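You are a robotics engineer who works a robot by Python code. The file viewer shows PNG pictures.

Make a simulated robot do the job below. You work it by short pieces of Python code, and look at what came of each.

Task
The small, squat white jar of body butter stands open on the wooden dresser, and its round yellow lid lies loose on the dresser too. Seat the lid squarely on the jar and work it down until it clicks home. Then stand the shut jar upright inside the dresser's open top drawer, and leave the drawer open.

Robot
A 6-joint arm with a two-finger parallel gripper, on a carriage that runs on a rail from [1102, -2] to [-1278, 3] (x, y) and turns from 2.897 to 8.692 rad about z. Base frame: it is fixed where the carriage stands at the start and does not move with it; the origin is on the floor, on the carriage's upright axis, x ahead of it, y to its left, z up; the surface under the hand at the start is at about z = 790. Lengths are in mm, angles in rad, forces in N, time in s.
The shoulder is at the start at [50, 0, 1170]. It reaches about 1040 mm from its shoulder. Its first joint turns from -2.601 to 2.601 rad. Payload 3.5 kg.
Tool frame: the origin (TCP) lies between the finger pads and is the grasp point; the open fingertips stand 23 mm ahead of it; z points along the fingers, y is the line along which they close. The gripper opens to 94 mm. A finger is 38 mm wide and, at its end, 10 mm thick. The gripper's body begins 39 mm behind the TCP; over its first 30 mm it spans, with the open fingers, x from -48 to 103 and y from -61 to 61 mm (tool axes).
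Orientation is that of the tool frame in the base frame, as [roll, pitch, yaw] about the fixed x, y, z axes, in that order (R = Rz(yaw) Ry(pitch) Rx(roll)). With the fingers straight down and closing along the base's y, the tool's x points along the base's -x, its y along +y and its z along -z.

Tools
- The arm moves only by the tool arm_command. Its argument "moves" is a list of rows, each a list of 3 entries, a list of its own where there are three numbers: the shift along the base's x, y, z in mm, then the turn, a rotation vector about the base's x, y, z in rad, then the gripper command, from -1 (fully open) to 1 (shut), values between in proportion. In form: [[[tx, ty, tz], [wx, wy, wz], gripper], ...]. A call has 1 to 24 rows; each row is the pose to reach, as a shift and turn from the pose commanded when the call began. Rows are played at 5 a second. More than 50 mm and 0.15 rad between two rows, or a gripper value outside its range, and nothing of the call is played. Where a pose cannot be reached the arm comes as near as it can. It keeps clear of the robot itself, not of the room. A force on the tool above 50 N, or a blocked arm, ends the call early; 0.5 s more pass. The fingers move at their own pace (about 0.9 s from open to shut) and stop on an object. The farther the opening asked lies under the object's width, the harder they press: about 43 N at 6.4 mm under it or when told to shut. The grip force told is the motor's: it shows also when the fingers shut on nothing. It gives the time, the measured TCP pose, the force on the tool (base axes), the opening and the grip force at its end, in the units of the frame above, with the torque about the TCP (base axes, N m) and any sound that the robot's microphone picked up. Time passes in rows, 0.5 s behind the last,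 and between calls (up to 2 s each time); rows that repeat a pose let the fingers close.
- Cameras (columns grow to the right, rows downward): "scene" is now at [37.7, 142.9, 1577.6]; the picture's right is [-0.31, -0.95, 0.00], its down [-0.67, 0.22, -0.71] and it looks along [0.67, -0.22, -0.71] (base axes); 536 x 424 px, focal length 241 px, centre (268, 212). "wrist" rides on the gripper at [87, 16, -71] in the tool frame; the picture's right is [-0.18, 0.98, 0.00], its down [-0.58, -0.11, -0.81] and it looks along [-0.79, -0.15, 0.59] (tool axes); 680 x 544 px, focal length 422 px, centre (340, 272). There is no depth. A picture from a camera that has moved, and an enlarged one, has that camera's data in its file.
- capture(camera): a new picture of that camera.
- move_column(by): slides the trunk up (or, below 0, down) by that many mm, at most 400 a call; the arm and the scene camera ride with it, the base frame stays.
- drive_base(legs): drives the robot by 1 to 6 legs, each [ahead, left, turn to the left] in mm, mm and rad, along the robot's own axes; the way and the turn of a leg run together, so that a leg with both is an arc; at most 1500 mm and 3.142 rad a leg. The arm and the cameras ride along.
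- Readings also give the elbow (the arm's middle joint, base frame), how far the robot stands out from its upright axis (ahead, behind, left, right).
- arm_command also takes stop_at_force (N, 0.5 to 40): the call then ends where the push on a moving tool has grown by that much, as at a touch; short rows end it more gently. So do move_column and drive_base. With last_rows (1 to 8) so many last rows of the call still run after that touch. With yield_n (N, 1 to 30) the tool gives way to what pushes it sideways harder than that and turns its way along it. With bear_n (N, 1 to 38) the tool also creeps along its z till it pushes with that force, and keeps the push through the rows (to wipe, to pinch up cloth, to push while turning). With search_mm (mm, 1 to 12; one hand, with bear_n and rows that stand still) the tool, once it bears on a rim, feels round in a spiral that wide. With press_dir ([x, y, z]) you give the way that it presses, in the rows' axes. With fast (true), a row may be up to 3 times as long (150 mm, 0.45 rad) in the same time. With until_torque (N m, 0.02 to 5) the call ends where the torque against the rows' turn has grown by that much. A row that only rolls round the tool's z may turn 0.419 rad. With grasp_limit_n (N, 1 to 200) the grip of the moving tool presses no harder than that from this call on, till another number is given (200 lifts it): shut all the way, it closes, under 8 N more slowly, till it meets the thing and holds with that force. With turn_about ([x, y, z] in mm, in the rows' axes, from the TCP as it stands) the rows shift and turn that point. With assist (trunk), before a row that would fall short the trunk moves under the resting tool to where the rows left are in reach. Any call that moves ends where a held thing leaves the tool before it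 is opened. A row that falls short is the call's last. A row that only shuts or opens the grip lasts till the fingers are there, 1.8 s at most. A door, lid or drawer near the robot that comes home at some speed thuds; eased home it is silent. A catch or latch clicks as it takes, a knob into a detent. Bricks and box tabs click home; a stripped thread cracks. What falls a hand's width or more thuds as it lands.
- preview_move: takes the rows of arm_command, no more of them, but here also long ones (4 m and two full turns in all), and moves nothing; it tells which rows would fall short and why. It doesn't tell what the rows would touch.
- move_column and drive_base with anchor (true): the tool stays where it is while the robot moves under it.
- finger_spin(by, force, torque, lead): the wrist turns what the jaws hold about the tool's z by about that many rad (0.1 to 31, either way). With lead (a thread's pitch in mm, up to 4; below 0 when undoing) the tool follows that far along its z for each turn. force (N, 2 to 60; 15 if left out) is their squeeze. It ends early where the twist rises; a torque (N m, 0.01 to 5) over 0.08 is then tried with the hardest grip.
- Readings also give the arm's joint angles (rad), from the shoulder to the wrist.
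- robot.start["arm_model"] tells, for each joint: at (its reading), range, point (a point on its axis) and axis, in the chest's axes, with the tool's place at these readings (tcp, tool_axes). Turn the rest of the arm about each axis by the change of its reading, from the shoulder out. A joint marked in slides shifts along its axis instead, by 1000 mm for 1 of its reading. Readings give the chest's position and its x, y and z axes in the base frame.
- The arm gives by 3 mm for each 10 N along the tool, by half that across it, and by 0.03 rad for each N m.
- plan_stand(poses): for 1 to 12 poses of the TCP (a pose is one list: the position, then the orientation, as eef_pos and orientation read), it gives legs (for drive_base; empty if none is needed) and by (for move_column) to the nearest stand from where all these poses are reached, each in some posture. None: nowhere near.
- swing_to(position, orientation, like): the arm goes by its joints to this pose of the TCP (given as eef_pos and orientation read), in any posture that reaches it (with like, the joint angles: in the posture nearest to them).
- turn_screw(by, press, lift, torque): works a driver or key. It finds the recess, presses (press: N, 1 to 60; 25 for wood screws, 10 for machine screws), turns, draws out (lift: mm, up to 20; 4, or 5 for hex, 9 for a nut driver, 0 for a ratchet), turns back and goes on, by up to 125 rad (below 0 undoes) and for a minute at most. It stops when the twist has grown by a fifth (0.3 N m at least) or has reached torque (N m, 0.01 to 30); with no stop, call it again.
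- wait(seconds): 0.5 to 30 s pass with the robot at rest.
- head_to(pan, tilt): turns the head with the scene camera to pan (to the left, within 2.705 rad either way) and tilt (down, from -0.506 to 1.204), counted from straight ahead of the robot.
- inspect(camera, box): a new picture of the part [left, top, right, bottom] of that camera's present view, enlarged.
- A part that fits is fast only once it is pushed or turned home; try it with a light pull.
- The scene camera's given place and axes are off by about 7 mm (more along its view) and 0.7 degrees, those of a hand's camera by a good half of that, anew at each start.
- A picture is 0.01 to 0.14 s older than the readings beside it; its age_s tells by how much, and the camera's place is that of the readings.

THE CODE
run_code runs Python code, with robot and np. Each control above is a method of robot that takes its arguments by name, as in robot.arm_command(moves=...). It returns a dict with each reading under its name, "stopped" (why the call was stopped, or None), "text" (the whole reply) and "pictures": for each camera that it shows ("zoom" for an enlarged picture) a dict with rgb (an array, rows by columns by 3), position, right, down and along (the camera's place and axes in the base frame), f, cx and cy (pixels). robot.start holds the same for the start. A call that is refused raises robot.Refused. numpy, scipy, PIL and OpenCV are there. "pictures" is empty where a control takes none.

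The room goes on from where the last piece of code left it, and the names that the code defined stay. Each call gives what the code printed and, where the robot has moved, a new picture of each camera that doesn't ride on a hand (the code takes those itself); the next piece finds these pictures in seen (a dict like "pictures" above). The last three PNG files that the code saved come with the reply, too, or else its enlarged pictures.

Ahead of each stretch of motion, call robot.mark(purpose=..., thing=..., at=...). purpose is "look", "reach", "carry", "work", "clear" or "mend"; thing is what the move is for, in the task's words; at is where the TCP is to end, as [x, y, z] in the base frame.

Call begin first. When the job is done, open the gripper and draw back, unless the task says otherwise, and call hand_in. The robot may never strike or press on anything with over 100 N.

Request:
begin()

```text
The code runs in /workdir/runs/start0.
time: 0.0
eef_pos: [230.3, -416.1, 998.2]
orientation: [-3.14, 0.0, -3.141]
wrist_force: [0.4, 0.2, -0.3]
moment: [-0.03, -0.02, 0.02]
finger_gap: 94.0
grasp_force: 0.0
joint angles: [1.159, 0.0, 0.026, 0.026, 0.0, -1.571, -1.159]
elbow: [193.7, -325.0, 1167.3]
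trunk travel left (down, up): [-695.0, 275.0]
robot x, y, heading: [-2.3, 1.5, -0.001]
stands out: [1312.0, 1488.0, 233.0, 477.0]
chest position: [-0.3, 0.7, 1169.7]
chest axes: [[1.0, 0.0, 0.0], [0.0, 1.0, 0.0], [0.0, 0.0, 1.0]]
head pan, tilt: [-0.316, 0.787]
at 0 s; pictures: scene
```

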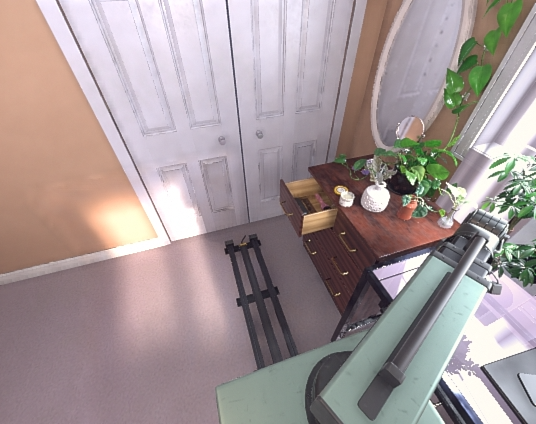

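```python
import pprint
s=robot.start
print(s.keys())
pprint.pprint(s['arm_model'])
print({k:v for k,v in s['pictures']['scene'].items() if k!='rgb'})
r=robot.inspect(camera='scene',box=[270,140,420,260])
print(r['text'])
r=robot.capture(camera='wrist')
from PIL import Image
Image.fromarray(r['pictures']['wrist']['rgb']).save('w.png')
z=robot.inspect(camera='scene',box=[270,140,420,260])['pictures']['zoom']
Image.fromarray(z['rgb']).save('z.png')
print({k:v for k,v in z.items() if k!='rgb'})
```

```text
dict_keys(['stopped', 'text', 'time', 'eef_pos', 'orientation', 'wrist_force', 'moment', 'finger_gap', 'grasp_force', 'joint angles', 'elbow', 'trunk travel left (down, up)', 'robot x, y, heading', 'stands out', 'chest position', 'chest axes', 'head pan, tilt', 'pictures', 'arm_model'])
{'at': [1.1596, 0.0, 0.0267, 0.0267, 0.0, -1.5708, -1.15942],
 'axis': [[0.0, 0.0, -1.0],
          [0.0, 0.0, 0.0],
          [0.3997, -0.9167, 0.0],
          [0.3997, -0.9167, 0.0],
          [0.3997, -0.9167, 0.0],
          [-0.9167, -0.3997, 0.0001],
          [-0.0001, 0.0, -1.0]],
 'point': [[50.0, 0.0, -110.0],
           [50.0, 0.0, 0.0],
           [172.6, -281.1, 0.0],
           [191.2, -323.9, 0.0],
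           [191.2, -323.9, 0.0],
           [231.2, -415.5, 0.0],
           [231.2, -415.5, -65.0]],
 'range': [[-2.56563, 2.56563],
           [0.0, 0.0],
           [0.0, 0.24435],
           [0.0, 0.24435],
           [-2.86234, 2.86234],
           [-2.00713, 2.00713],
           [-3.00197, 3.00197]],
 'slides': [False, False, True, True, False, False, False],
 'tcp': [231.2, -415.5, -172.0],
 'tool_axes': [[-1.0, 0.0001, 0.0001],
               [0.0001, 1.0, 0.0],
               [-0.0001, 0.0, -1.0]]}
{'position': array([  37.7,  142.9, 1577.6]), 'right': array([-0.311 , -0.9504,  0.    ]), 'down': array([-0.6734,  0.2204, -0.7057]), 'along': array([ 0.6707, -0.2195, -0.7085]), 'f': 240.9, 'cx': 268.0, 'cy': 212.0, 'age_s': 0.107}
3.53 times; it has an f, cx and cy of its own
{'position': array([  37.7,  142.9, 1577.6]), 'right': array([-0.311 , -0.9504,  0.    ]), 'down': array([-0.6734,  0.2204, -0.7057]), 'along': array([ 0.6707, -0.2195, -0.7085]), 'f': 851.1, 'cx': -4.1, 'cy': 254.4, 'age_s': 0.107}
at 0 s; pictures: w.png, z.png
```

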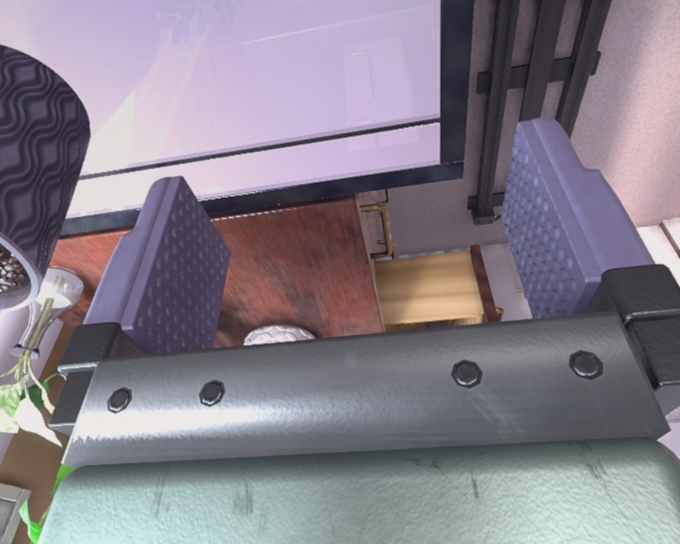

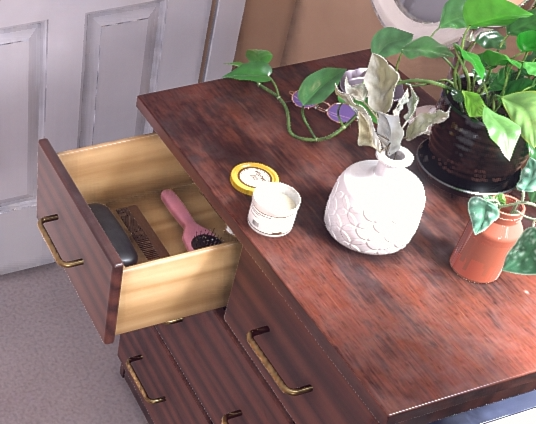

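```python
from PIL import Image
import cv2
def ray(p,u,v):
    d=p['along']+p['right']*(u-p['cx'])/p['f']+p['down']*(v-p['cy'])/p['f']
    return np.array(p['position'],float),d/np.linalg.norm(d)
def onz(p,u,v,z):
    o,d=ray(p,u,v); return o+d*(z-o[2])/d[2]
def proj(p,X):
    X=np.asarray(X,float)-p['position']
    w=X@p['along']
    return np.stack([p['cx']+p['f']*(X@p['right'])/w,p['cy']+p['f']*(X@p['down'])/w],-1)
def tri(obs):
    A=np.zeros((3,3));b=np.zeros(3)
    for p,u,v in obs:
        o,d=ray(p,u,v);M=np.eye(3)-np.outer(d,d);A+=M;b+=M@o
    X=np.linalg.solve(A,b)
    return X,[np.round(proj(p,X)-[u,v],1) for p,u,v in obs]
def save(p,name,sc=1):
    im=Image.fromarray(p['rgb'] if isinstance(p,dict) else p)
    if sc!=1: im=im.resize((int(im.width*sc),int(im.height*sc)),Image.BICUBIC)
    im.save(name)
Z0=z
Z0a=robot.inspect(camera='scene',box=[315,170,375,218])['pictures']['zoom']
Z0b=robot.inspect(camera='scene',box=[270,170,360,241])['pictures']['zoom']
save(Z0a,'a.png',2);save(Z0b,'b.png',2)
S0=s['pictures']['scene']
for zz in (750,790,830,870):
    print(zz,onz(Z0,272,222,zz),onz(Z0,255,178,zz),onz(Z0,137,97,zz),onz(Z0,388,415,zz))
print(robot.preview_move(moves=[[[0,0,-50],[0,0,0],-1],[[0,0,-150],[0,0,0],-1],[[0,0,-300],[0,0,0],-1],[[0,0,200],[0,0,0],-1]])['text'])
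```

```text
750 [ 760.65400469 -508.12580325  750.        ] [ 854.16396487 -535.20564206  750.        ] [1102.54119124 -455.36312147  750.        ] [ 431.3648289 -462.5697041  750.       ]
790 [ 725.71181017 -476.66008052  790.        ] [ 814.7021976  -502.43108227  790.        ] [1051.07472477 -426.44755252  790.        ] [ 412.33801261 -433.3058228   790.        ]
830 [ 690.76961565 -445.19435779  830.        ] [ 775.24043033 -469.65652248  830.        ] [ 999.60825831 -397.53198358  830.        ] [ 393.31119633 -404.0419415   830.        ]
870 [ 655.82742112 -413.72863507  870.        ] [ 735.77866306 -436.88196269  870.        ] [ 948.14179184 -368.61641464  870.        ] [ 374.28438005 -374.7780602   870.        ]
would fall short: row 1, 2, 3, 4 (row 1: the arm can't take that pose from this posture; short by 50.0 mm and 0.0 rad; the last pose is in reach with the trunk moved by 200.0 mm; with assist the robot looks for a place from which the rows are in reach)
at 0 s; pictures: scene, a.png, b.png
```

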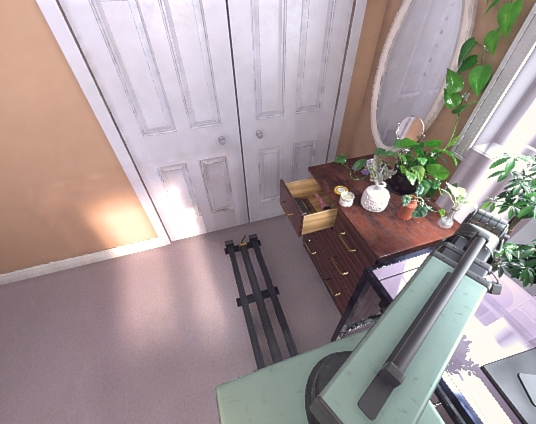

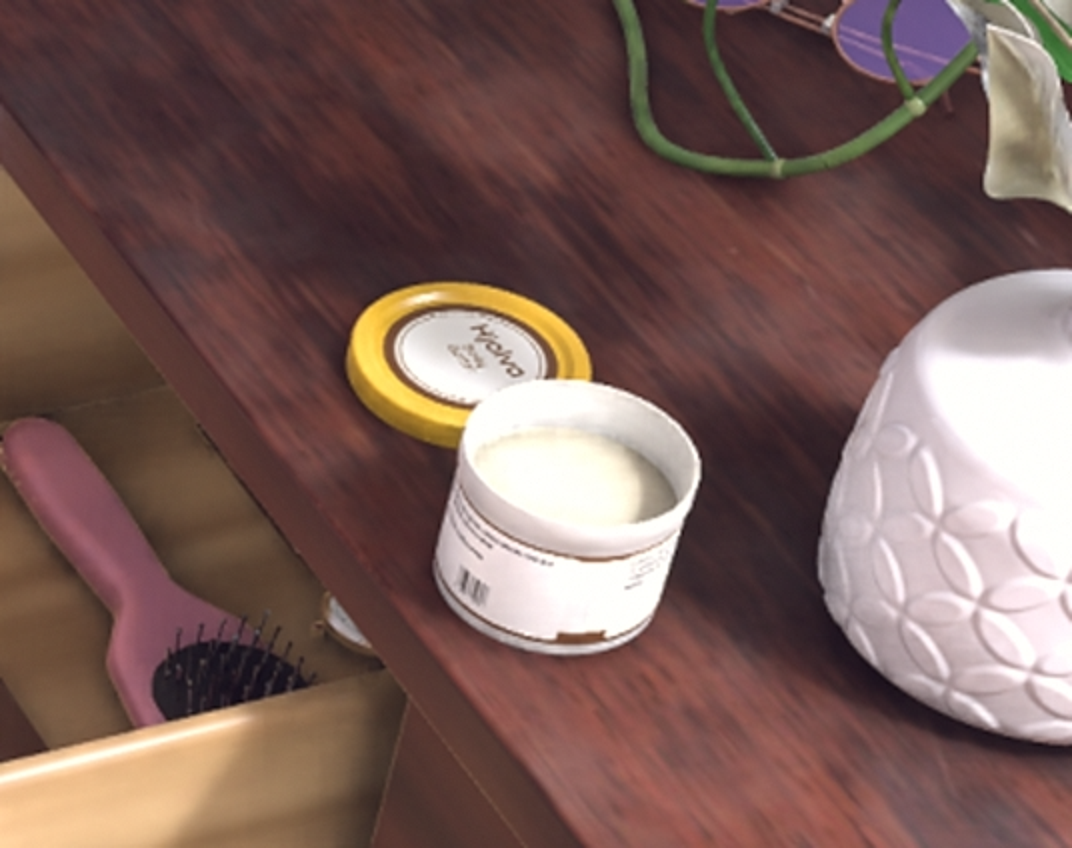

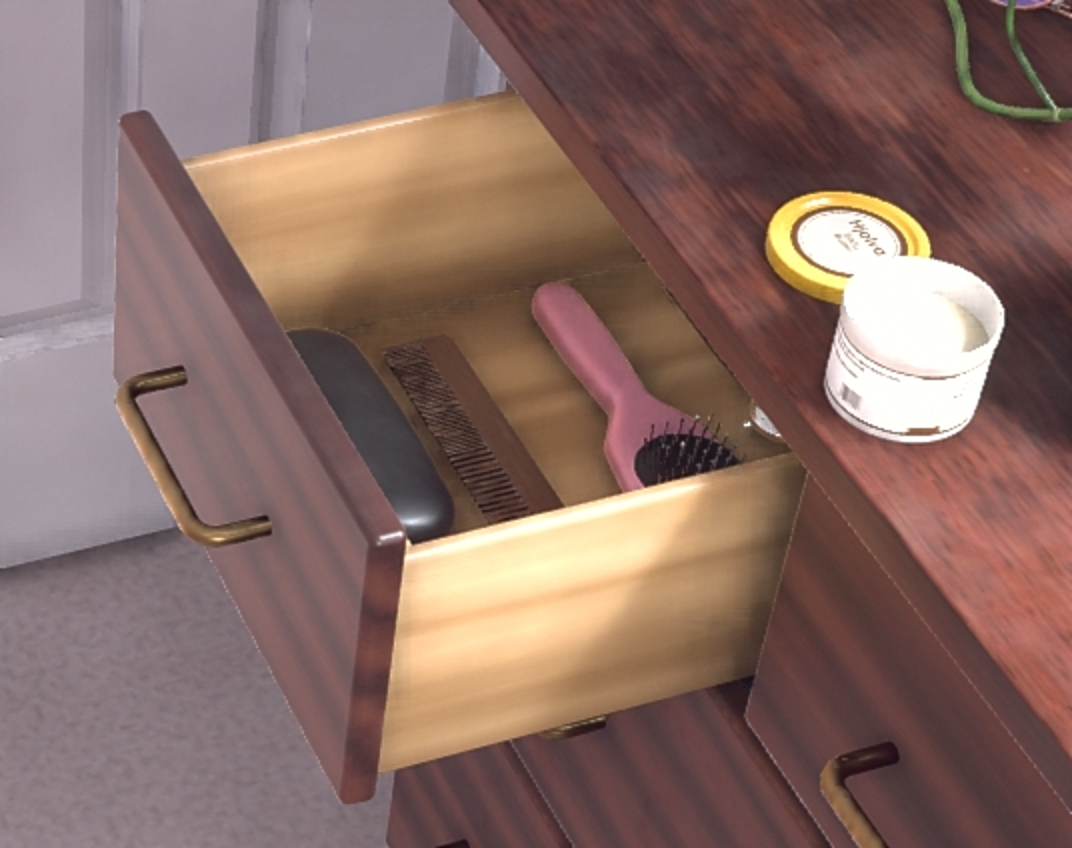

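```python
W0=robot.capture(camera='wrist')['pictures']['wrist']
W0z=robot.inspect(camera='wrist',box=[330,180,520,332])['pictures']['zoom']
save(W0z,'a.png',1.5)
Z0c=robot.inspect(camera='scene',box=[330,205,420,276])['pictures']['zoom']
save(Z0c,'b.png',2)
Z0d=robot.inspect(camera='scene',box=[340,100,536,255])['pictures']['zoom']
save(Z0d,'c.png',2)
for dz in (-2,-5,-10,-20,10):
    print(dz,robot.preview_move(moves=[[[0,0,dz],[0,0,0],-1]])['text'])
print({k:v for k,v in W0.items() if k!='rgb'})
```

```text
-2 every row is in reach
-5 would fall short: row 1 (row 1: the arm can't take that pose from this posture; short by 5.0 mm and 0.0 rad; no clear posture reaches the last pose from here; with assist the robot looks for a place from which the rows are in reach)
-10 would fall short: row 1 (row 1: the arm can't take that pose from this posture; short by 10.0 mm and 0.0 rad; no clear posture reaches the last pose from here; with assist the robot looks for a place from which the rows are in reach)
-20 would fall short: row 1 (row 1: the arm can't take that pose from this posture; short by 20.0 mm and 0.0 rad; no clear posture reaches the last pose from here; with assist the robot looks for a place from which the rows are in reach)
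10 would fall short: row 1 (row 1: the arm can't take that pose from this posture; short by 10.0 mm and 0.0 rad; no clear posture reaches the last pose from here; with assist the robot looks for a place from which the rows are in reach)
{'position': array([ 143.5, -399.1, 1067.4]), 'right': array([0.1859, 0.9826, 0.001 ]), 'down': array([ 0.5802, -0.1107,  0.8069]), 'along': array([ 0.793 , -0.1494, -0.5908]), 'f': 422.5, 'cx': 340.0, 'cy': 272.0, 'age_s': 0.098}
at 0 s; pictures: scene, a.png, b.png, c.png
```

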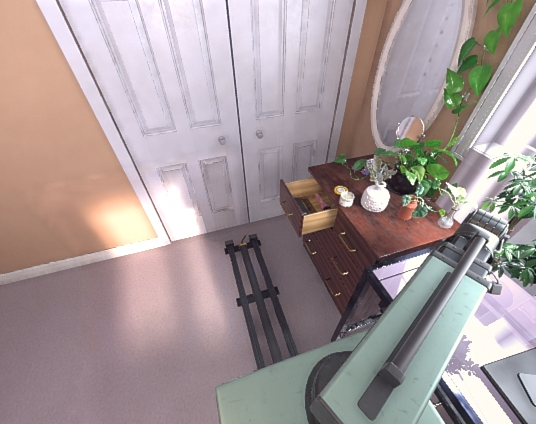

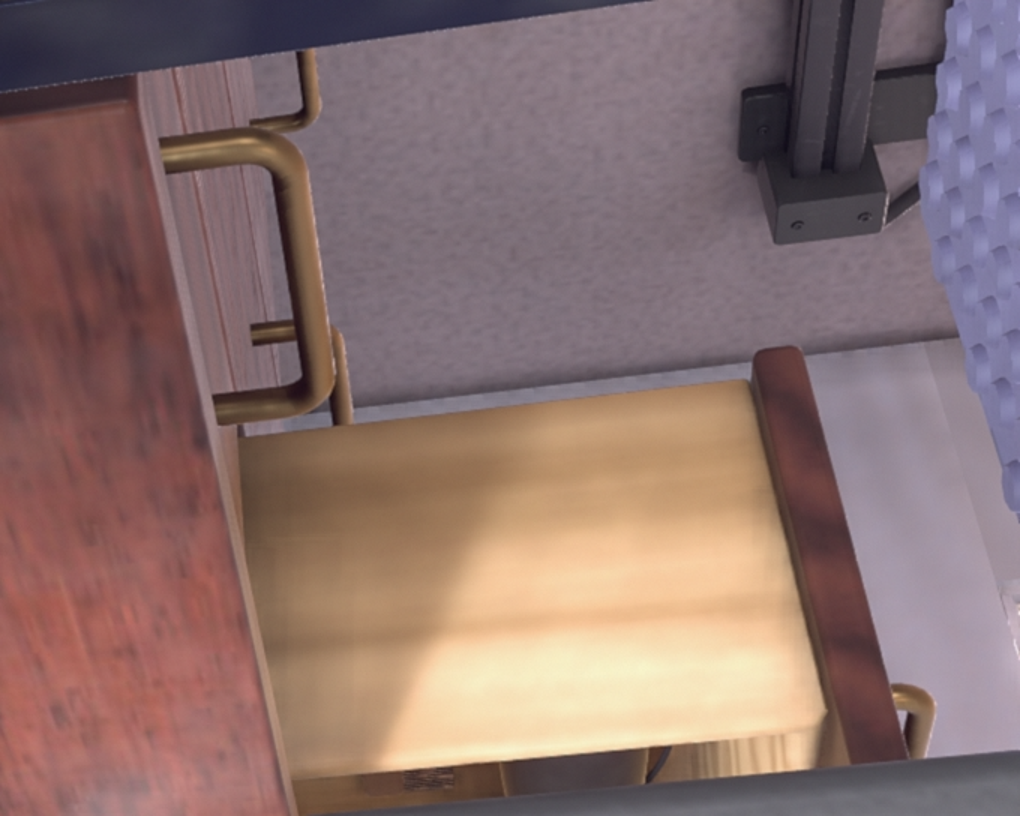

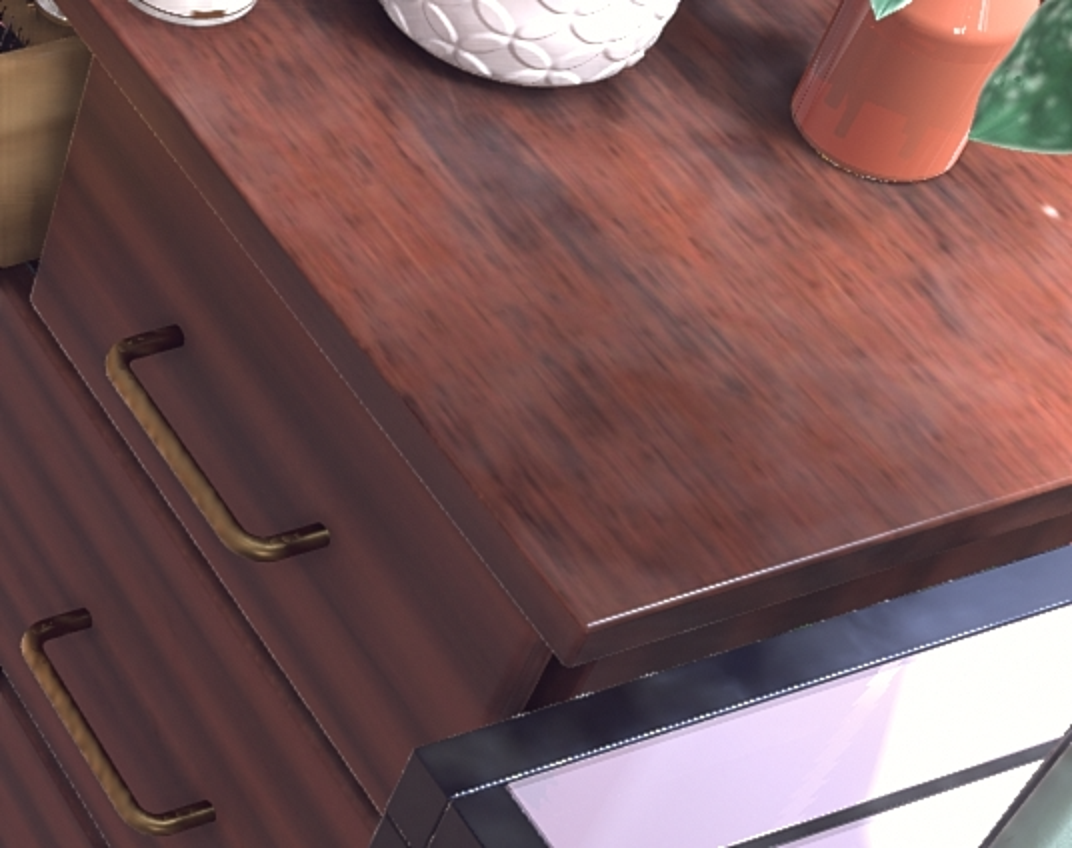

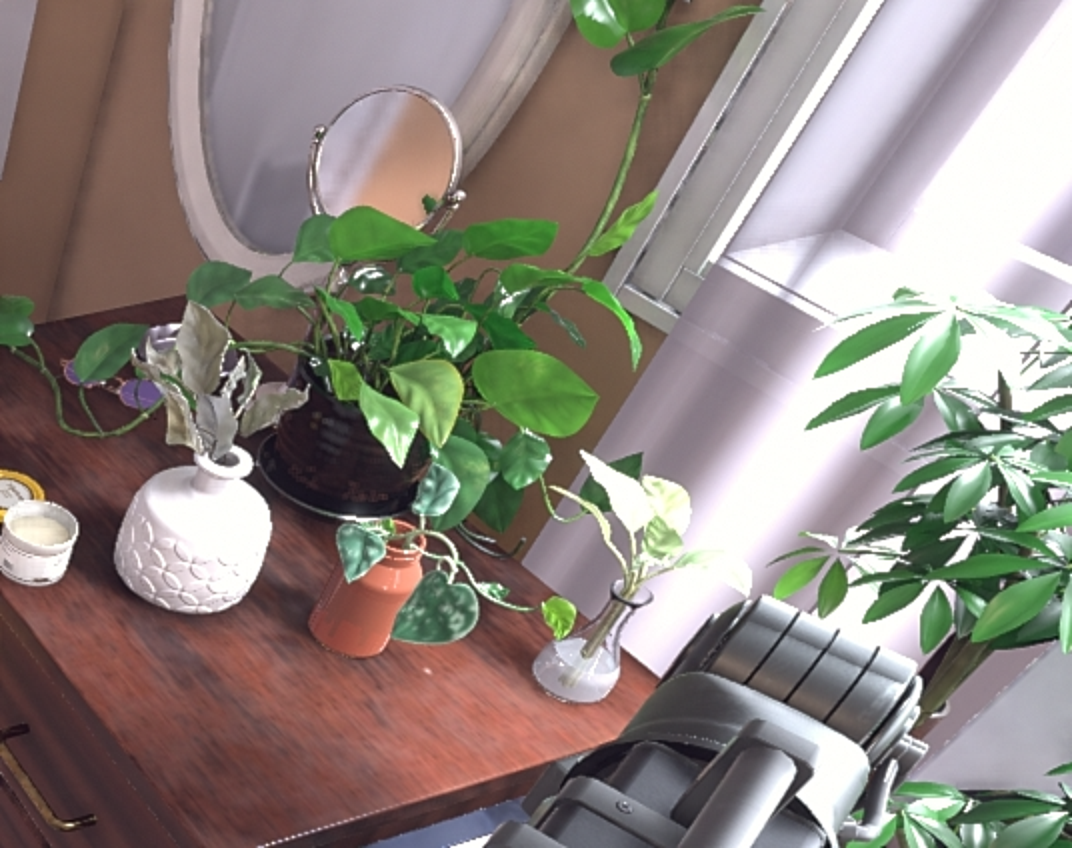

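```python
print('corner',tri([(W0z,134/1.5,101/1.5),(Z0c,587/2,627/2)]))
print('drawer side bottom front',tri([(W0z,749/1.5,380/1.5),(Z0b,380/2,771/2)]))
print('drawer side top front',tri([(W0z,824/1.5,716/1.5),(Z0b,405/2,556/2)]))
print('front panel bottom outer',tri([(W0z,800/1.5,348/1.5),(Z0b,342/2,802/2)]))
print('handle bend',tri([(W0z,285/1.5,160/1.5),(Z0c,250/2,546/2)]))
```

```text
corner (array([ 412.72269515, -436.06653242,  786.72114263]), [array([-0.7,  1.9]), array([-0.2,  0.7])])
drawer side bottom front (array([ 754.83935649, -280.5290395 ,  595.00973718]), [array([ 1.9, -4.3]), array([ 0.7, -2.5])])
drawer side top front (array([ 763.69392212, -281.3639655 ,  720.12983357]), [array([-0.3,  0.2]), array([-0.1,  0.2])])
front panel bottom outer (array([ 751.90817012, -262.23786593,  585.35097102]), [array([ 2.7, -6.2]), array([ 1. , -3.6])])
handle bend (array([ 535.47604128, -415.94506424,  682.22652517]), [array([ 2.1, -5.2]), array([ 0.7, -2.5])])
at 0 s; pictures: none, as the robot has not moved
```

```python
robot.mark(purpose='reach',thing='round yellow lid',at=[650,-416,998])
r=robot.drive_base(legs=[[420,0,0]])
print(r['text'])
S1=robot.capture(camera='scene')['pictures']['scene']
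W1=robot.capture(camera='wrist')['pictures']['wrist']
save(W1,'w.png',1.5)
print(proj(S1,[[820,-505,785],[730,-480,810],[900,-360,650]]))
```

```text
time: 2.7
eef_pos: [653.7, -416.8, 999.0]
orientation: [-3.14, 0.0, -3.139]
wrist_force: [0.2, -0.4, 0.4]
moment: [0.02, 0.03, -0.02]
finger_gap: 94.0
grasp_force: 0.1
joint angles: [1.159, 0.0, 0.026, 0.026, 0.0, -1.571, -1.159]
elbow: [610.5, -323.8, 1172.6]
trunk travel left (down, up): [-695.0, 275.0]
robot x, y, heading: [423.6, -3.5, 0.002]
stands out: [891.0, 1910.0, 233.0, 477.0]
chest position: [420.3, -0.4, 1169.9]
chest axes: [[1.0, 0.0016, -0.0001], [-0.0016, 1.0, 0.0], [0.0001, 0.0, 1.0]]
head pan, tilt: [-0.316, 0.787]
[[396.32896112 256.2704113 ]
 [409.91298784 274.11151891]
 [345.27703777 267.94513664]]
at 3 s; pictures: scene, w.png
```

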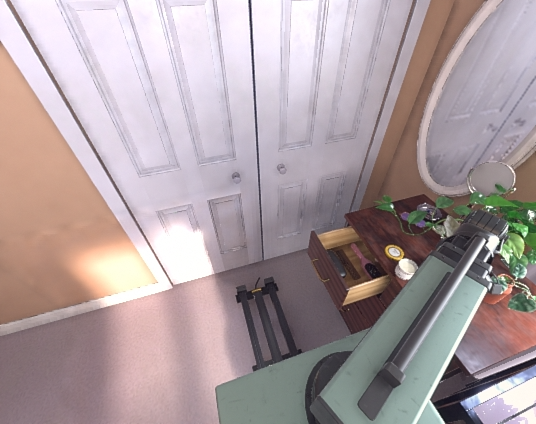

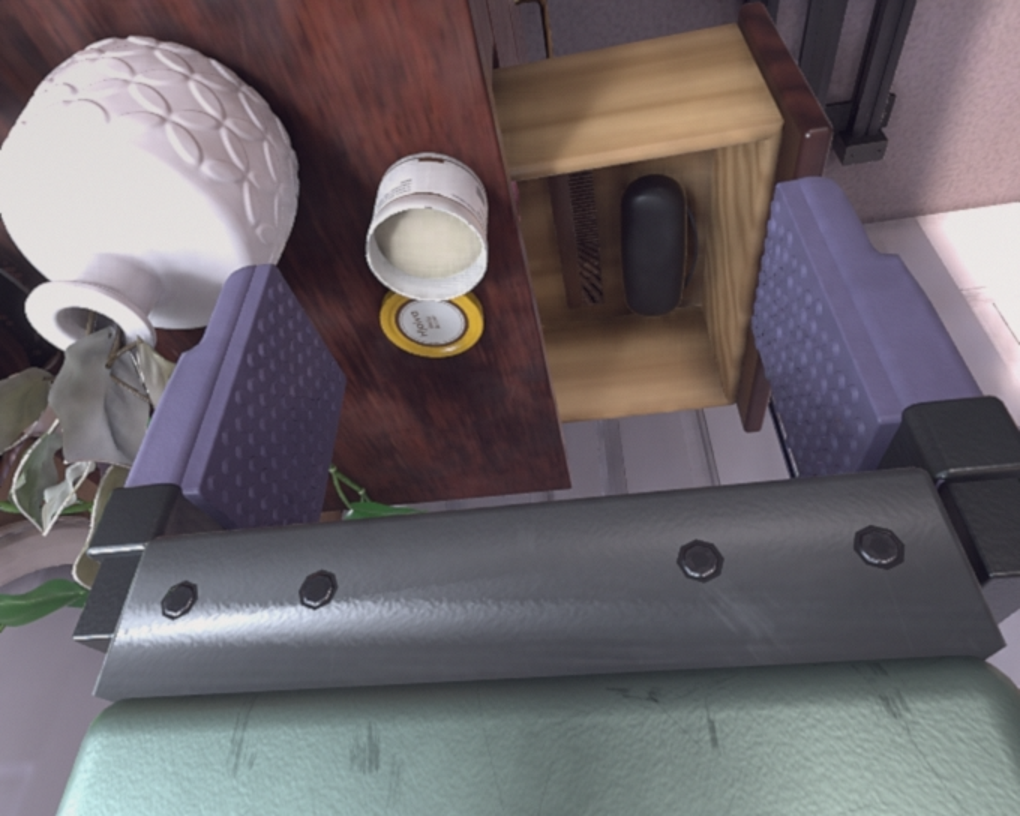

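```python
def insp(cam,box): return robot.inspect(camera=cam,box=box)['pictures']['zoom']
Z1a=insp('scene',[370,238,430,286])
Z1b=insp('scene',[295,215,415,310])
W1a=insp('wrist',[190,90,390,250])
W1b=insp('wrist',[280,0,640,288])
save(Z1a,'a.png',2);save(Z1b,'b.png',2);save(W1a,'c.png',1.5)
```

```text
at 3 s; pictures: a.png, b.png, c.png
```

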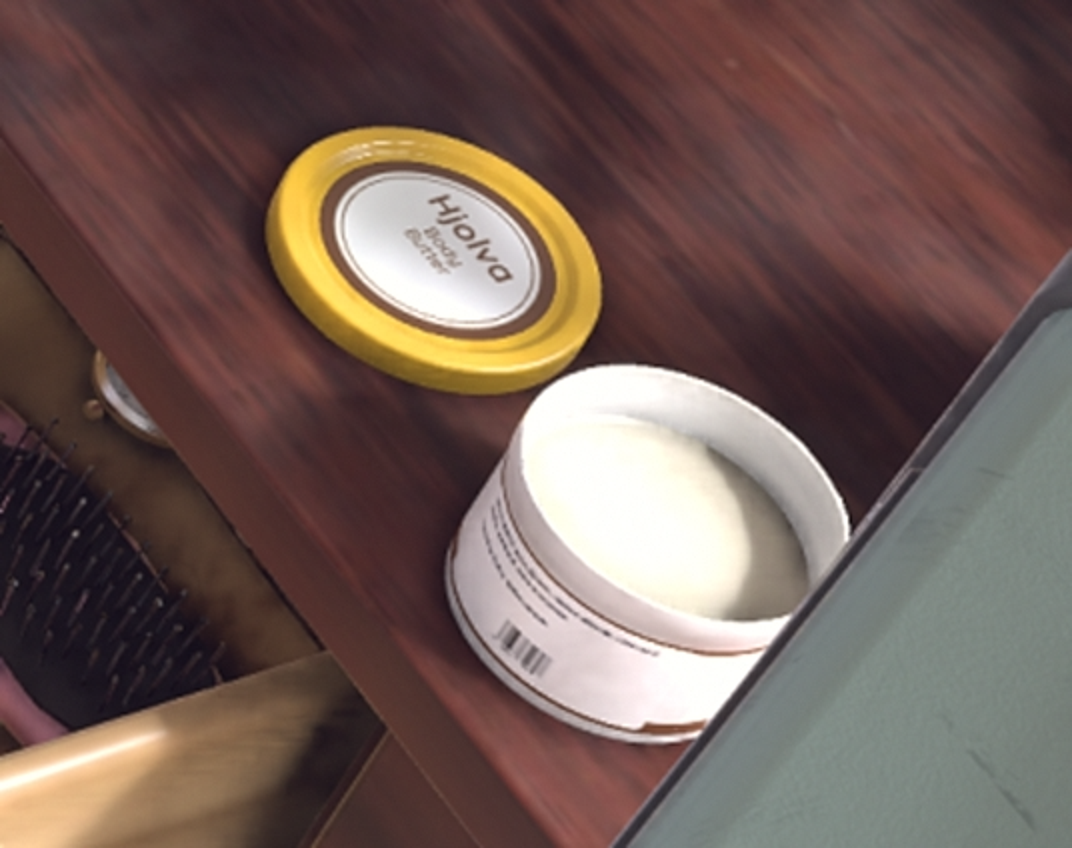

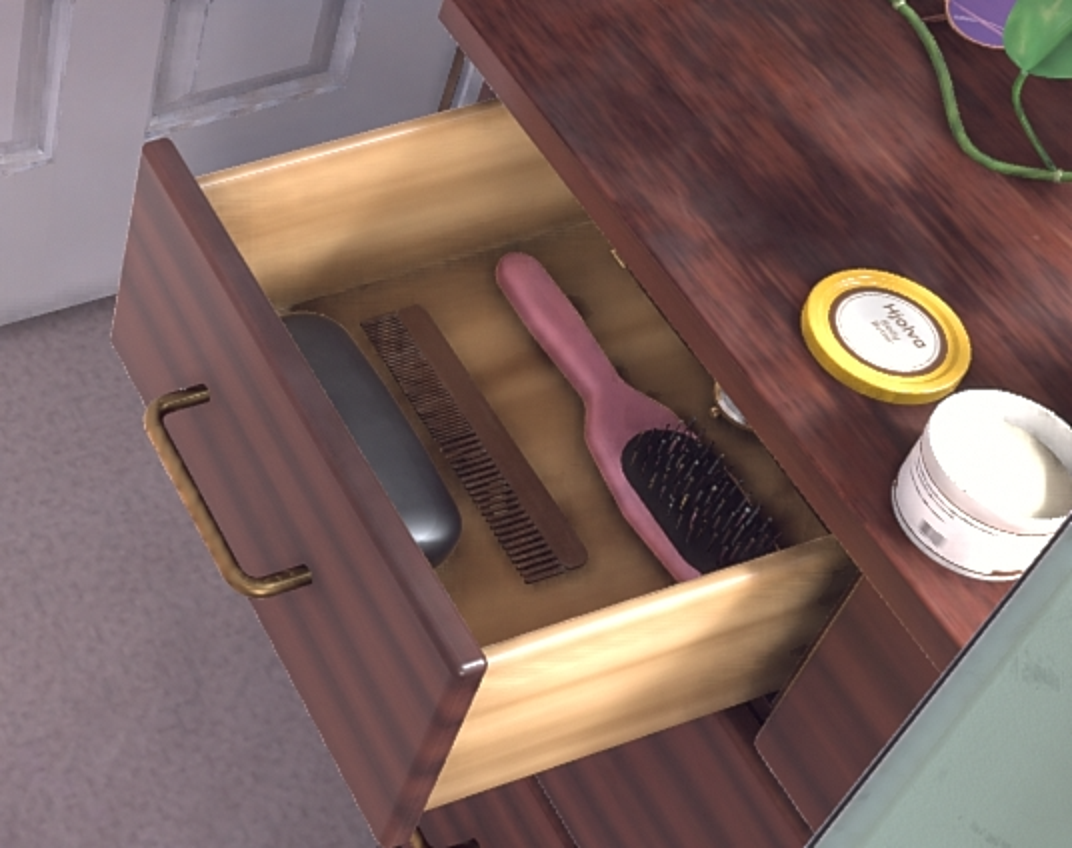

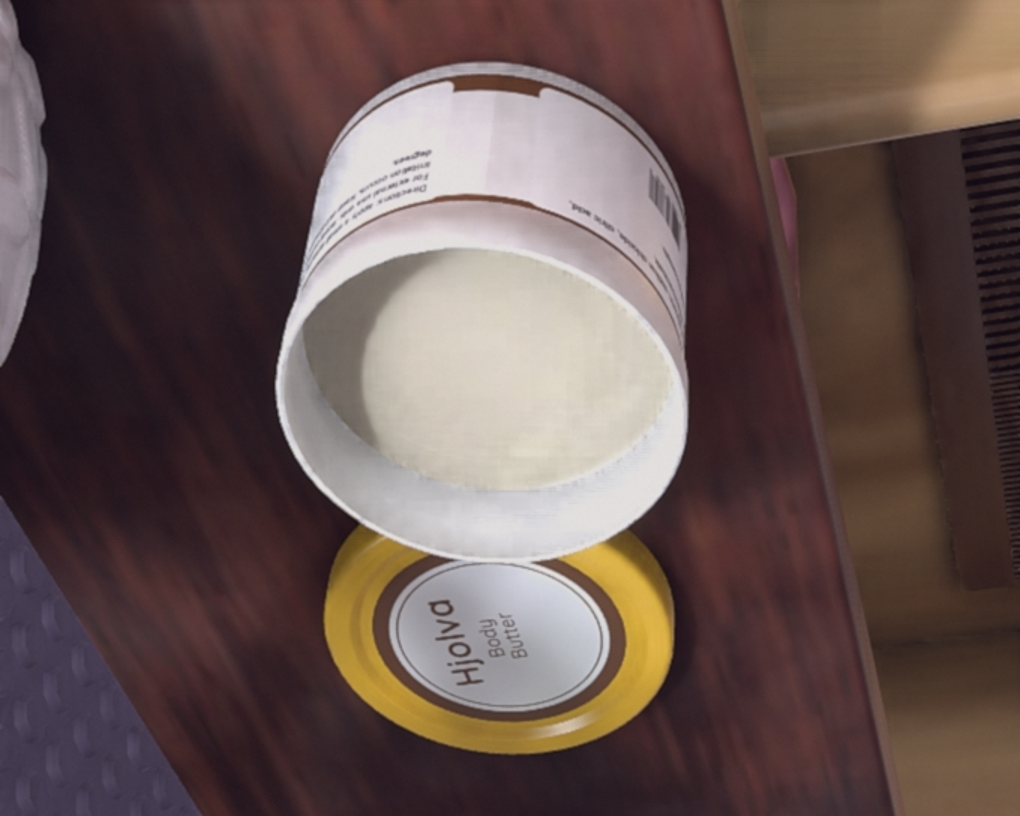

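```python
np.set_printoptions(precision=1,suppress=True)
F={
'lidc':[(Z0a,471/2,355/2),(Z1a,438/2,250/2),(W1a,500/1.5,637/1.5)],
'notchA':[(Z0a,558/2,633/2),(Z1a,645/2,722/2),(W1a,540/1.5,96/1.5)],
'jarrim':[(Z0a,581/2,453/2),(Z1a,685/2,493/2),(W1a,483/1.5,412/1.5)],
'farcorner':[(Z0,137,96),(Z1b,450/2,-5/2),(W1,570/1.5,487/1.5)],
'panelnear':[(Z0b,385/2,540/2),(Z1b,468/2,666/2),(W1,818/1.5,130/1.5)],
'panelfar':[(Z0b,135/2,114/2),(Z1b,157/2,141/2),(W1,752/1.5,430/1.5)],
'sidetopfront':[(Z0b,405/2,556/2),(Z1b,487/2,661/2),(W1,781/1.5,122/1.5),(W0z,824/1.5,716/1.5)],
'sidebotfront':[(Z0b,380/2,771/2),(Z1b,426/2,809/2),(W1,737/1.5,24/1.5),(W0z,749/1.5,380/1.5)],
'combfar':[(Z0b,445/2,336/2),(Z1b,418/2,305/2),(W1a,963/1.5,588/1.5)],
}
for k,o in F.items():
    print(k,'scene only',tri(o[:2])[0],'all',tri(o))
save(W1b,'a.png',1.5)
```

```text
lidc scene only [ 853.  -534.7  754.1] all (array([ 830.9, -503.9,  791. ]), [array([-11.8, -16.6]), array([3.1, 9.8]), array([-19.7, -22.1])])
notchA scene only [ 736.3 -493.8  756.7] all (array([ 724.9, -469.3,  787.3]), [array([-13.2, -19.1]), array([-2.8,  4.6]), array([-33.5, -47.9])])
jarrim scene only [ 764.3 -507.6  796.7] all (array([ 748.6, -480.2,  828.7]), [array([-12.4, -18.3]), array([0.4, 9.3]), array([-29.2, -34.2])])
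farcorner scene only [1117.4 -464.8  741.6] all (array([1087.2, -441.8,  774.1]), [array([-1.8, -4.7]), array([1.5, 3.8]), array([-1.2, -2.7])])
panelnear scene only [ 784.9 -284.2  709.1] all (array([ 774.8, -271.6,  735.8]), [array([ -4.4, -11.5]), array([-0.6,  0.6]), array([ -2.5, -12.4])])
panelfar scene only [1102.7 -289.7  700.7] all (array([1070.3, -271.9,  739.2]), [array([-3.3, -9.4]), array([2. , 3.1]), array([-0.9, -4.4])])
sidetopfront scene only [ 791.4 -300.7  689.3] all (array([ 778.7, -284.5,  716.4]), [array([-4.4, -9.9]), array([-4.6,  5.4]), array([ -1.1, -12.1]), array([-11.6,  10.2])])
sidebotfront scene only [ 784.9 -300.9  551.8] all (array([ 774.6, -283.6,  586.2]), [array([ -6. , -13.1]), array([-5.5,  1.7]), array([ -2., -17.]), array([-9.8,  7.1])])
combfar scene only [1051.9 -454.6  549.9] all (array([1021.6, -428. ,  597.8]), [array([ -5. , -11.3]), array([1.4, 2. ]), array([ -6.3, -22.2])])
at 3 s; pictures: a.png
```

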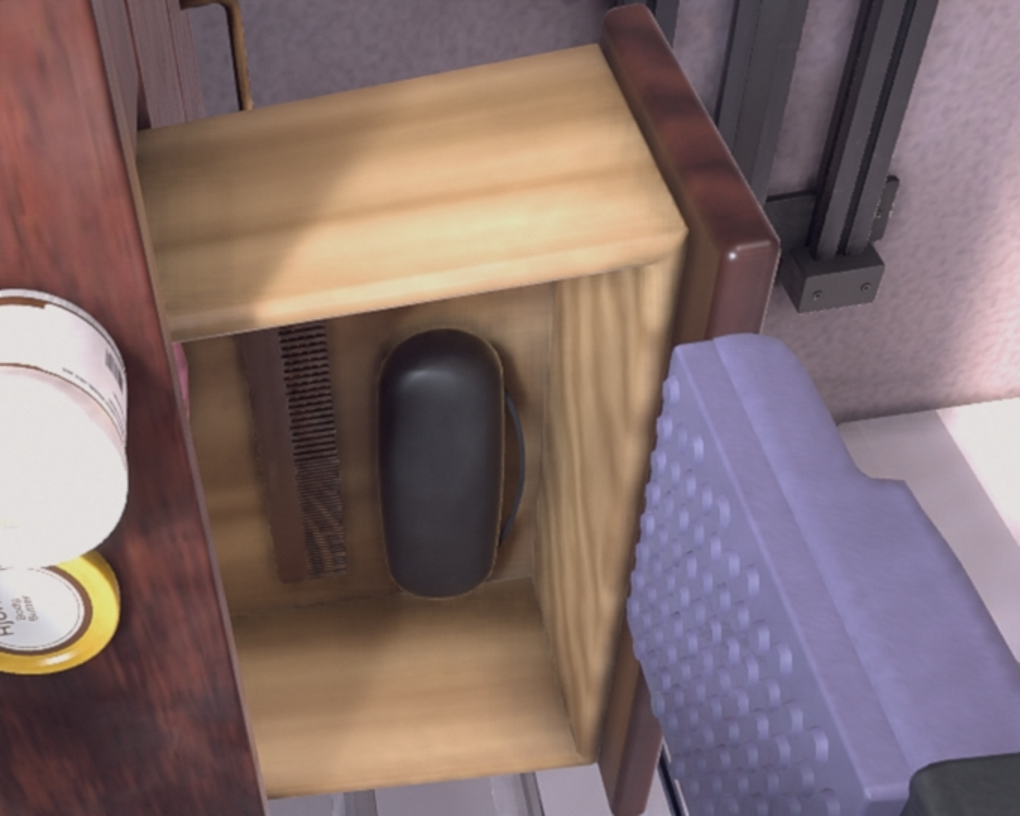

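```python
for p in (S0,S1,Z1a,W0,W1,W1a): print(p['position'],np.round(p['along']*1000,1),np.round(p['right']*1000,1),p['f'],p['rgb'].shape)
def ortho(p,z,x0,x1,y0,y1,sc=2):
    xs=np.arange(x0,x1,1/sc);ys=np.arange(y1,y0,-1/sc)
    X,Y=np.meshgrid(xs,ys)
    uv=proj(p,np.stack([X,Y,np.full_like(X,z)],-1)).astype(np.float32)
    return cv2.remap(p['rgb'],uv[...,0]-0.5,uv[...,1]-0.5,cv2.INTER_CUBIC)
Z1c=insp('scene',[330,190,450,285])
Z1d=insp('scene',[446,270,536,400])
Z1e=insp('scene',[215,255,305,326])
W1c=insp('wrist',[490,0,640,120])
save(Z1c,'a.png',2);save(Z1e,'b.png',2);save(W1c,'c.png',1.5)
```

```text
[  37.7  142.9 1577.6] [ 670.7 -219.5 -708.5] [-311.  -950.4    0. ] 240.9 (424, 536, 3)
[ 458.6  142.4 1577.6] [ 671.  -218.5 -708.6] [-309.6 -950.9    0. ] 240.9 (424, 536, 3)
[ 458.6  142.4 1577.6] [ 671.  -218.5 -708.6] [-309.6 -950.9    0. ] 2127.8 (424, 536, 3)
[ 143.5 -399.1 1067.4] [ 793.  -149.4 -590.8] [185.9 982.6   1. ] 422.5 (544, 680, 3)
[ 565.9 -400.1 1068.6] [ 792.7 -148.  -591.4] [182.7 983.2  -1.2] 422.5 (544, 680, 3)
[ 565.9 -400.1 1068.6] [ 792.7 -148.  -591.4] [182.7 983.2  -1.2] 1436.4 (544, 680, 3)
at 3 s; pictures: a.png, b.png, c.png
```

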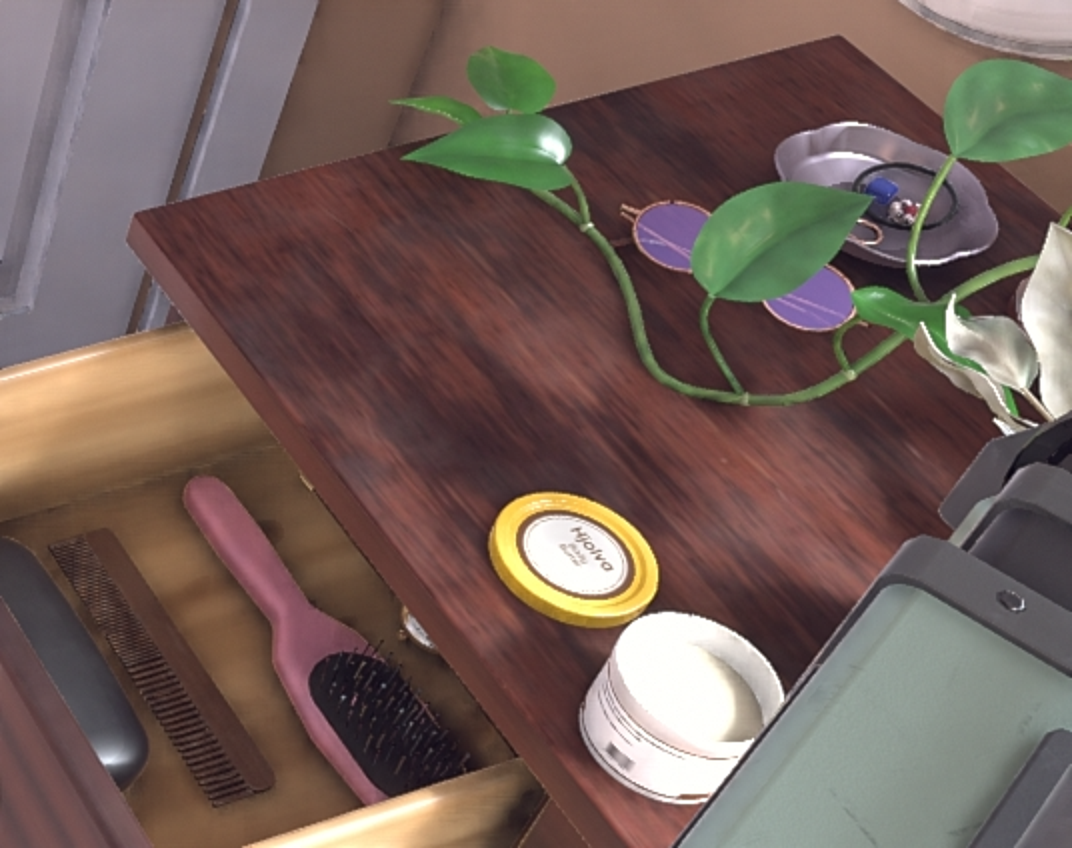

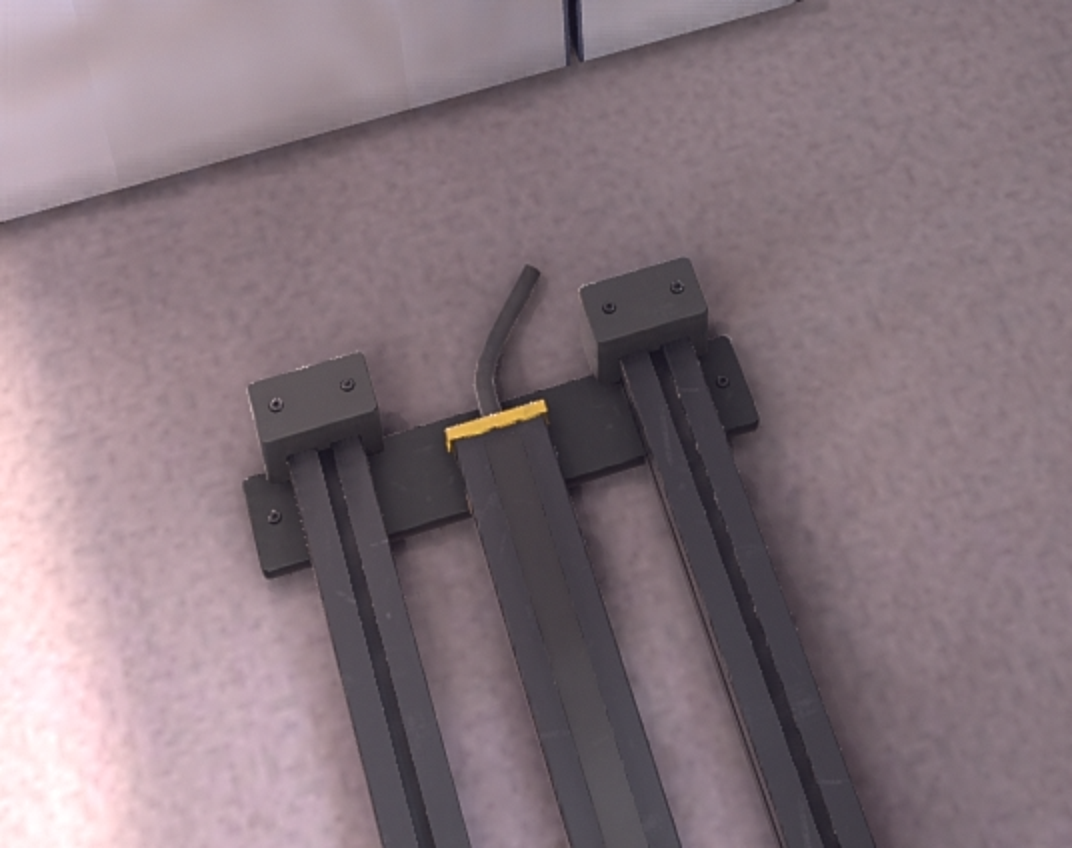

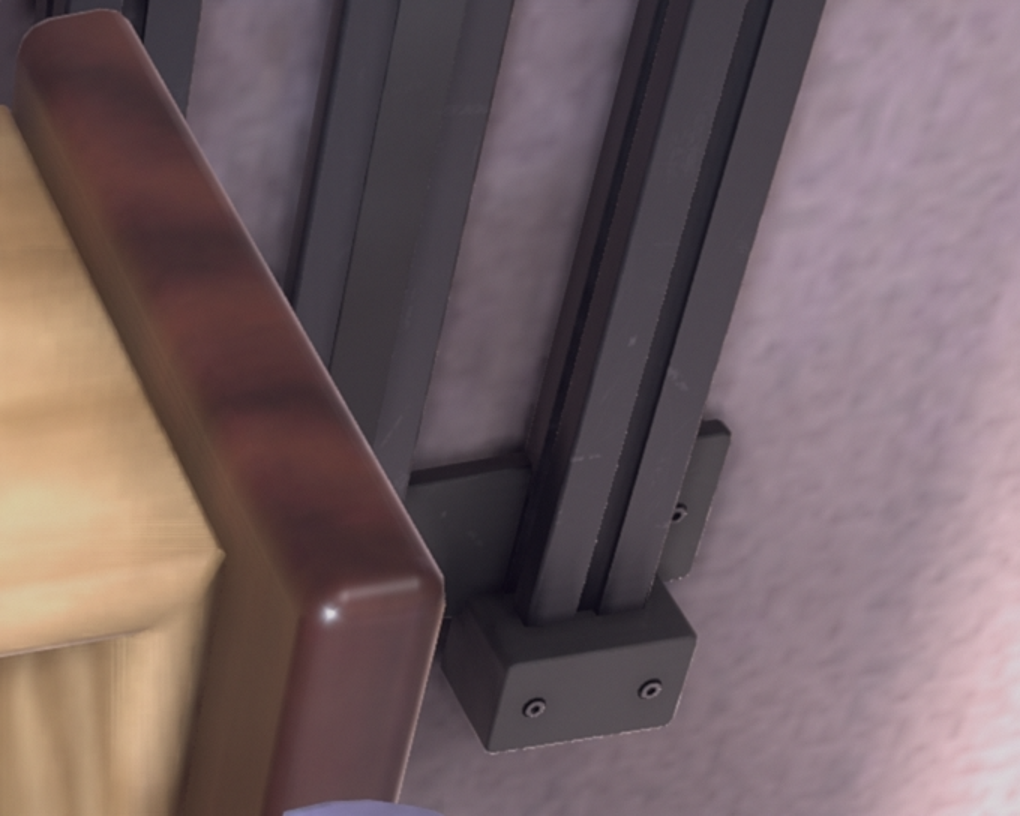

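```python
from scipy.optimize import least_squares
from scipy.spatial.transform import Rotation as Rot
def kind(p): return 'w' if p['rgb'].shape[1]==680 else 's'
def corr(p,e):
    R=np.stack([p['right'],p['down'],p['along']],1)
    U,_,Vt=np.linalg.svd(R);R=U@Vt
    R2=R@Rot.from_rotvec(np.radians(e[3:6])).as_matrix()
    q=dict(p);q['position']=p['position']+R@e[:3];q['right'],q['down'],q['along']=R2.T
    return q
F={
'lidc':[(Z0a,471/2,355/2),(Z1a,438/2,250/2),(W1a,500/1.5,637/1.5)],
'notchA':[(Z0a,558/2,633/2),(Z1a,645/2,722/2),(W1a,540/1.5,96/1.5)],
'farcorner':[(Z0,138,96),(Z1c,134/2,213/2),(W1,568/1.5,488/1.5)],
'corner':[(W0z,134/1.5,101/1.5),(Z0c,587/2,627/2)],
'panelnear':[(Z0b,385/2,540/2),(Z1b,468/2,666/2),(W1c,425/1.5,590/1.5)],
'panelfar':[(Z0b,135/2,114/2),(Z1b,157/2,141/2),(W1,752/1.5,430/1.5)],
'sidetopfront':[(Z0b,405/2,556/2),(Z1b,487/2,661/2),(W1c,224/1.5,552/1.5),(W0z,824/1.5,716/1.5)],
'sidebotfront':[(W1b,598/1.5,43/1.5),(W0z,749/1.5,380/1.5)],
'combfar':[(Z0b,445/2,336/2),(Z1b,418/2,305/2),(W1a,963/1.5,588/1.5)],
'rs1':[(Z1e,608/2,307/2),(W0z,865/1.5,217/1.5)],
'rs2':[(Z1e,677/2,287/2),(W0z,797/1.5,225/1.5)],
'rp':[(Z1e,722/2,381/2),(W0z,764/1.5,130/1.5)],
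'ls1':[(Z1e,347/2,384/2),(W1c,534/1.5,708/1.5)],
'ls2':[(Z1e,276/2,404/2),(W1c,651/1.5,690/1.5)],
'lp':[(Z1e,274/2,516/2),(W1c,678/1.5,513/1.5)],
'node':[(Z0a,777/2,167/2),(Z1c,744/2,399/2)],
'node2':[(Z0a,916/2,107/2),(Z1c,849/2,374/2)],
'speck':[(Z0a,727/2,251/2),(Z1a,732/2,64/2)],
'handle':[(W0z,285/1.5,160/1.5),(Z0c,250/2,546/2)],
}
def BA(F,extra=None):
    names=list(F)
    x0=np.concatenate([np.zeros(12)]+[tri(F[k])[0] for k in names])
    def res(x):
        E={'s':x[:6],'w':x[6:12]}
        P={k:x[12+3*i:15+3*i] for i,k in enumerate(names)}
        r=list(x[:6]/[4,4,8,.45,.45,.45])+list(x[6:12]/[2.3,2.3,4.5,.25,.25,.25])
        for k in names:
            for p,u,v in F[k]:
                sg=np.hypot(1.0,p['f']*0.0012)
                r+=list((proj(corr(p,E[kind(p)]),P[k])-[u,v])/sg)
        r+=[(P['rp'][2]-12)/4,(P['lp'][2]-P['rp'][2])/.5,(P['ls1'][2]-P['rs1'][2])/.5,(P['ls2'][2]-P['rs2'][2])/.5,(P['ls2'][2]-P['ls1'][2])/.5]
        r+=[(P['ls1'][1]+P['rs1'][1]+4)/3,(P['ls2'][0]-P['rs2'][0])/1]
        r+=[(P['corner'][2]-P['farcorner'][2])/1,(P['speck'][2]-P['farcorner'][2])/1]
        return np.array(r)
    so=least_squares(res,x0,loss='soft_l1')
    x=so.x;C=np.sqrt(np.diag(np.linalg.inv(so.jac.T@so.jac)))
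    E={'s':x[:6],'w':x[6:12]}
    print({k:np.round(v,2).tolist() for k,v in E.items()},np.round(C[:12],2).tolist(),so.cost)
    for i,k in enumerate(names):
        X=x[12+3*i:15+3*i]
        print(k,X,C[12+3*i:15+3*i],[ (proj(corr(p,E[kind(p)]),X)-[u,v]).round(1).tolist() for p,u,v in F[k]])
    return E
E=BA(F)
def C(p): return corr(p,E[kind(p)])
```

```text
{'s': [-7.87, 4.01, 0.05, 0.87, -0.76, 0.45], 'w': [-0.9, 0.89, -0.25, 0.08, 0.13, 0.25]} [6.97, 4.18, 4.53, 0.18, 0.26, 0.16, 2.27, 2.35, 3.87, 0.13, 0.1, 0.16] 15.33205735635718
lidc [ 866.4 -510.3  764.1] [4.6 2.3 4.3] [[-0.6, 0.0], [0.9, -2.1], [0.2, -0.6]]
notchA [ 750.9 -470.2  764.5] [4.  2.1 4.4] [[-0.8, -0.5], [0.3, -1.4], [-0.0, -0.5]]
farcorner [1133.9 -444.2  753.9] [5.  2.7 3.8] [[0.1, -0.3], [1.4, -0.6], [1.1, -0.1]]
corner [ 444.  -439.9  754. ] [4.1 2.  3.8] [[-0.5, 0.6], [-1.0, 3.1]]
panelnear [ 793.5 -257.3  728.3] [3.7 2.  3.8] [[-1.1, -1.3], [0.3, 1.9], [-0.3, 0.2]]
panelfar [1107.  -262.7  724.4] [4.5 2.2 4. ] [[-0.2, 0.2], [0.1, 0.0], [-0.0, 0.1]]
sidetopfront [ 800.1 -274.1  702.4] [3.8 2.  4. ] [[1.4, 2.5], [-2.6, 6.7], [-0.7, 0.3], [0.2, 3.1]]
sidebotfront [ 803.1 -272.1  561.4] [3.9 1.9 4. ] [[0.5, 0.0], [-1.1, -0.1]]
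combfar [1065.3 -427.2  568.3] [4.9 2.  4.5] [[0.1, -0.1], [0.1, -0.8], [0.2, -0.5]]
rs1 [1296.9  -80.3   60.8] [5.9 1.8 5. ] [[-0.2, -0.4], [0.0, -0.6]]
rs2 [1297.  -122.9   60.8] [5.3 2.3 5. ] [[-0.2, -0.8], [-0.0, -0.0]]
rp [1256.1 -137.2   11.9] [5.8 2.4 3.6] [[-0.2, -0.1], [-0.1, -0.2]]
ls1 [1297.2   76.    60.8] [5.1 1.9 5. ] [[0.4, -0.6], [0.5, -0.2]]
ls2 [1297.2  117.9   60.8] [5.2 2.3 5. ] [[0.1, 0.0], [-0.0, -0.6]]
lp [1256.5  133.1   11.9] [5.1 2.6 3.6] [[0.3, 0.3], [0.2, 0.3]]
node [ 918.1 -648.8  763.3] [5.7 5.8 6.5] [[-0.6, 0.6], [0.3, -0.3]]
node2 [ 897.7 -676.   794. ] [5.5 5.7 6.1] [[-0.4, 0.4], [0.2, -0.2]]
speck [ 894.8 -620.4  754. ] [4.3 3.1 3.9] [[2.0, 1.0], [-1.4, -0.3]]
handle [ 573.6 -417.7  647.7] [4.5 1.9 4.1] [[0.1, -0.2], [0.1, -0.4]]
at 3 s; pictures: none, as the robot has not moved
```

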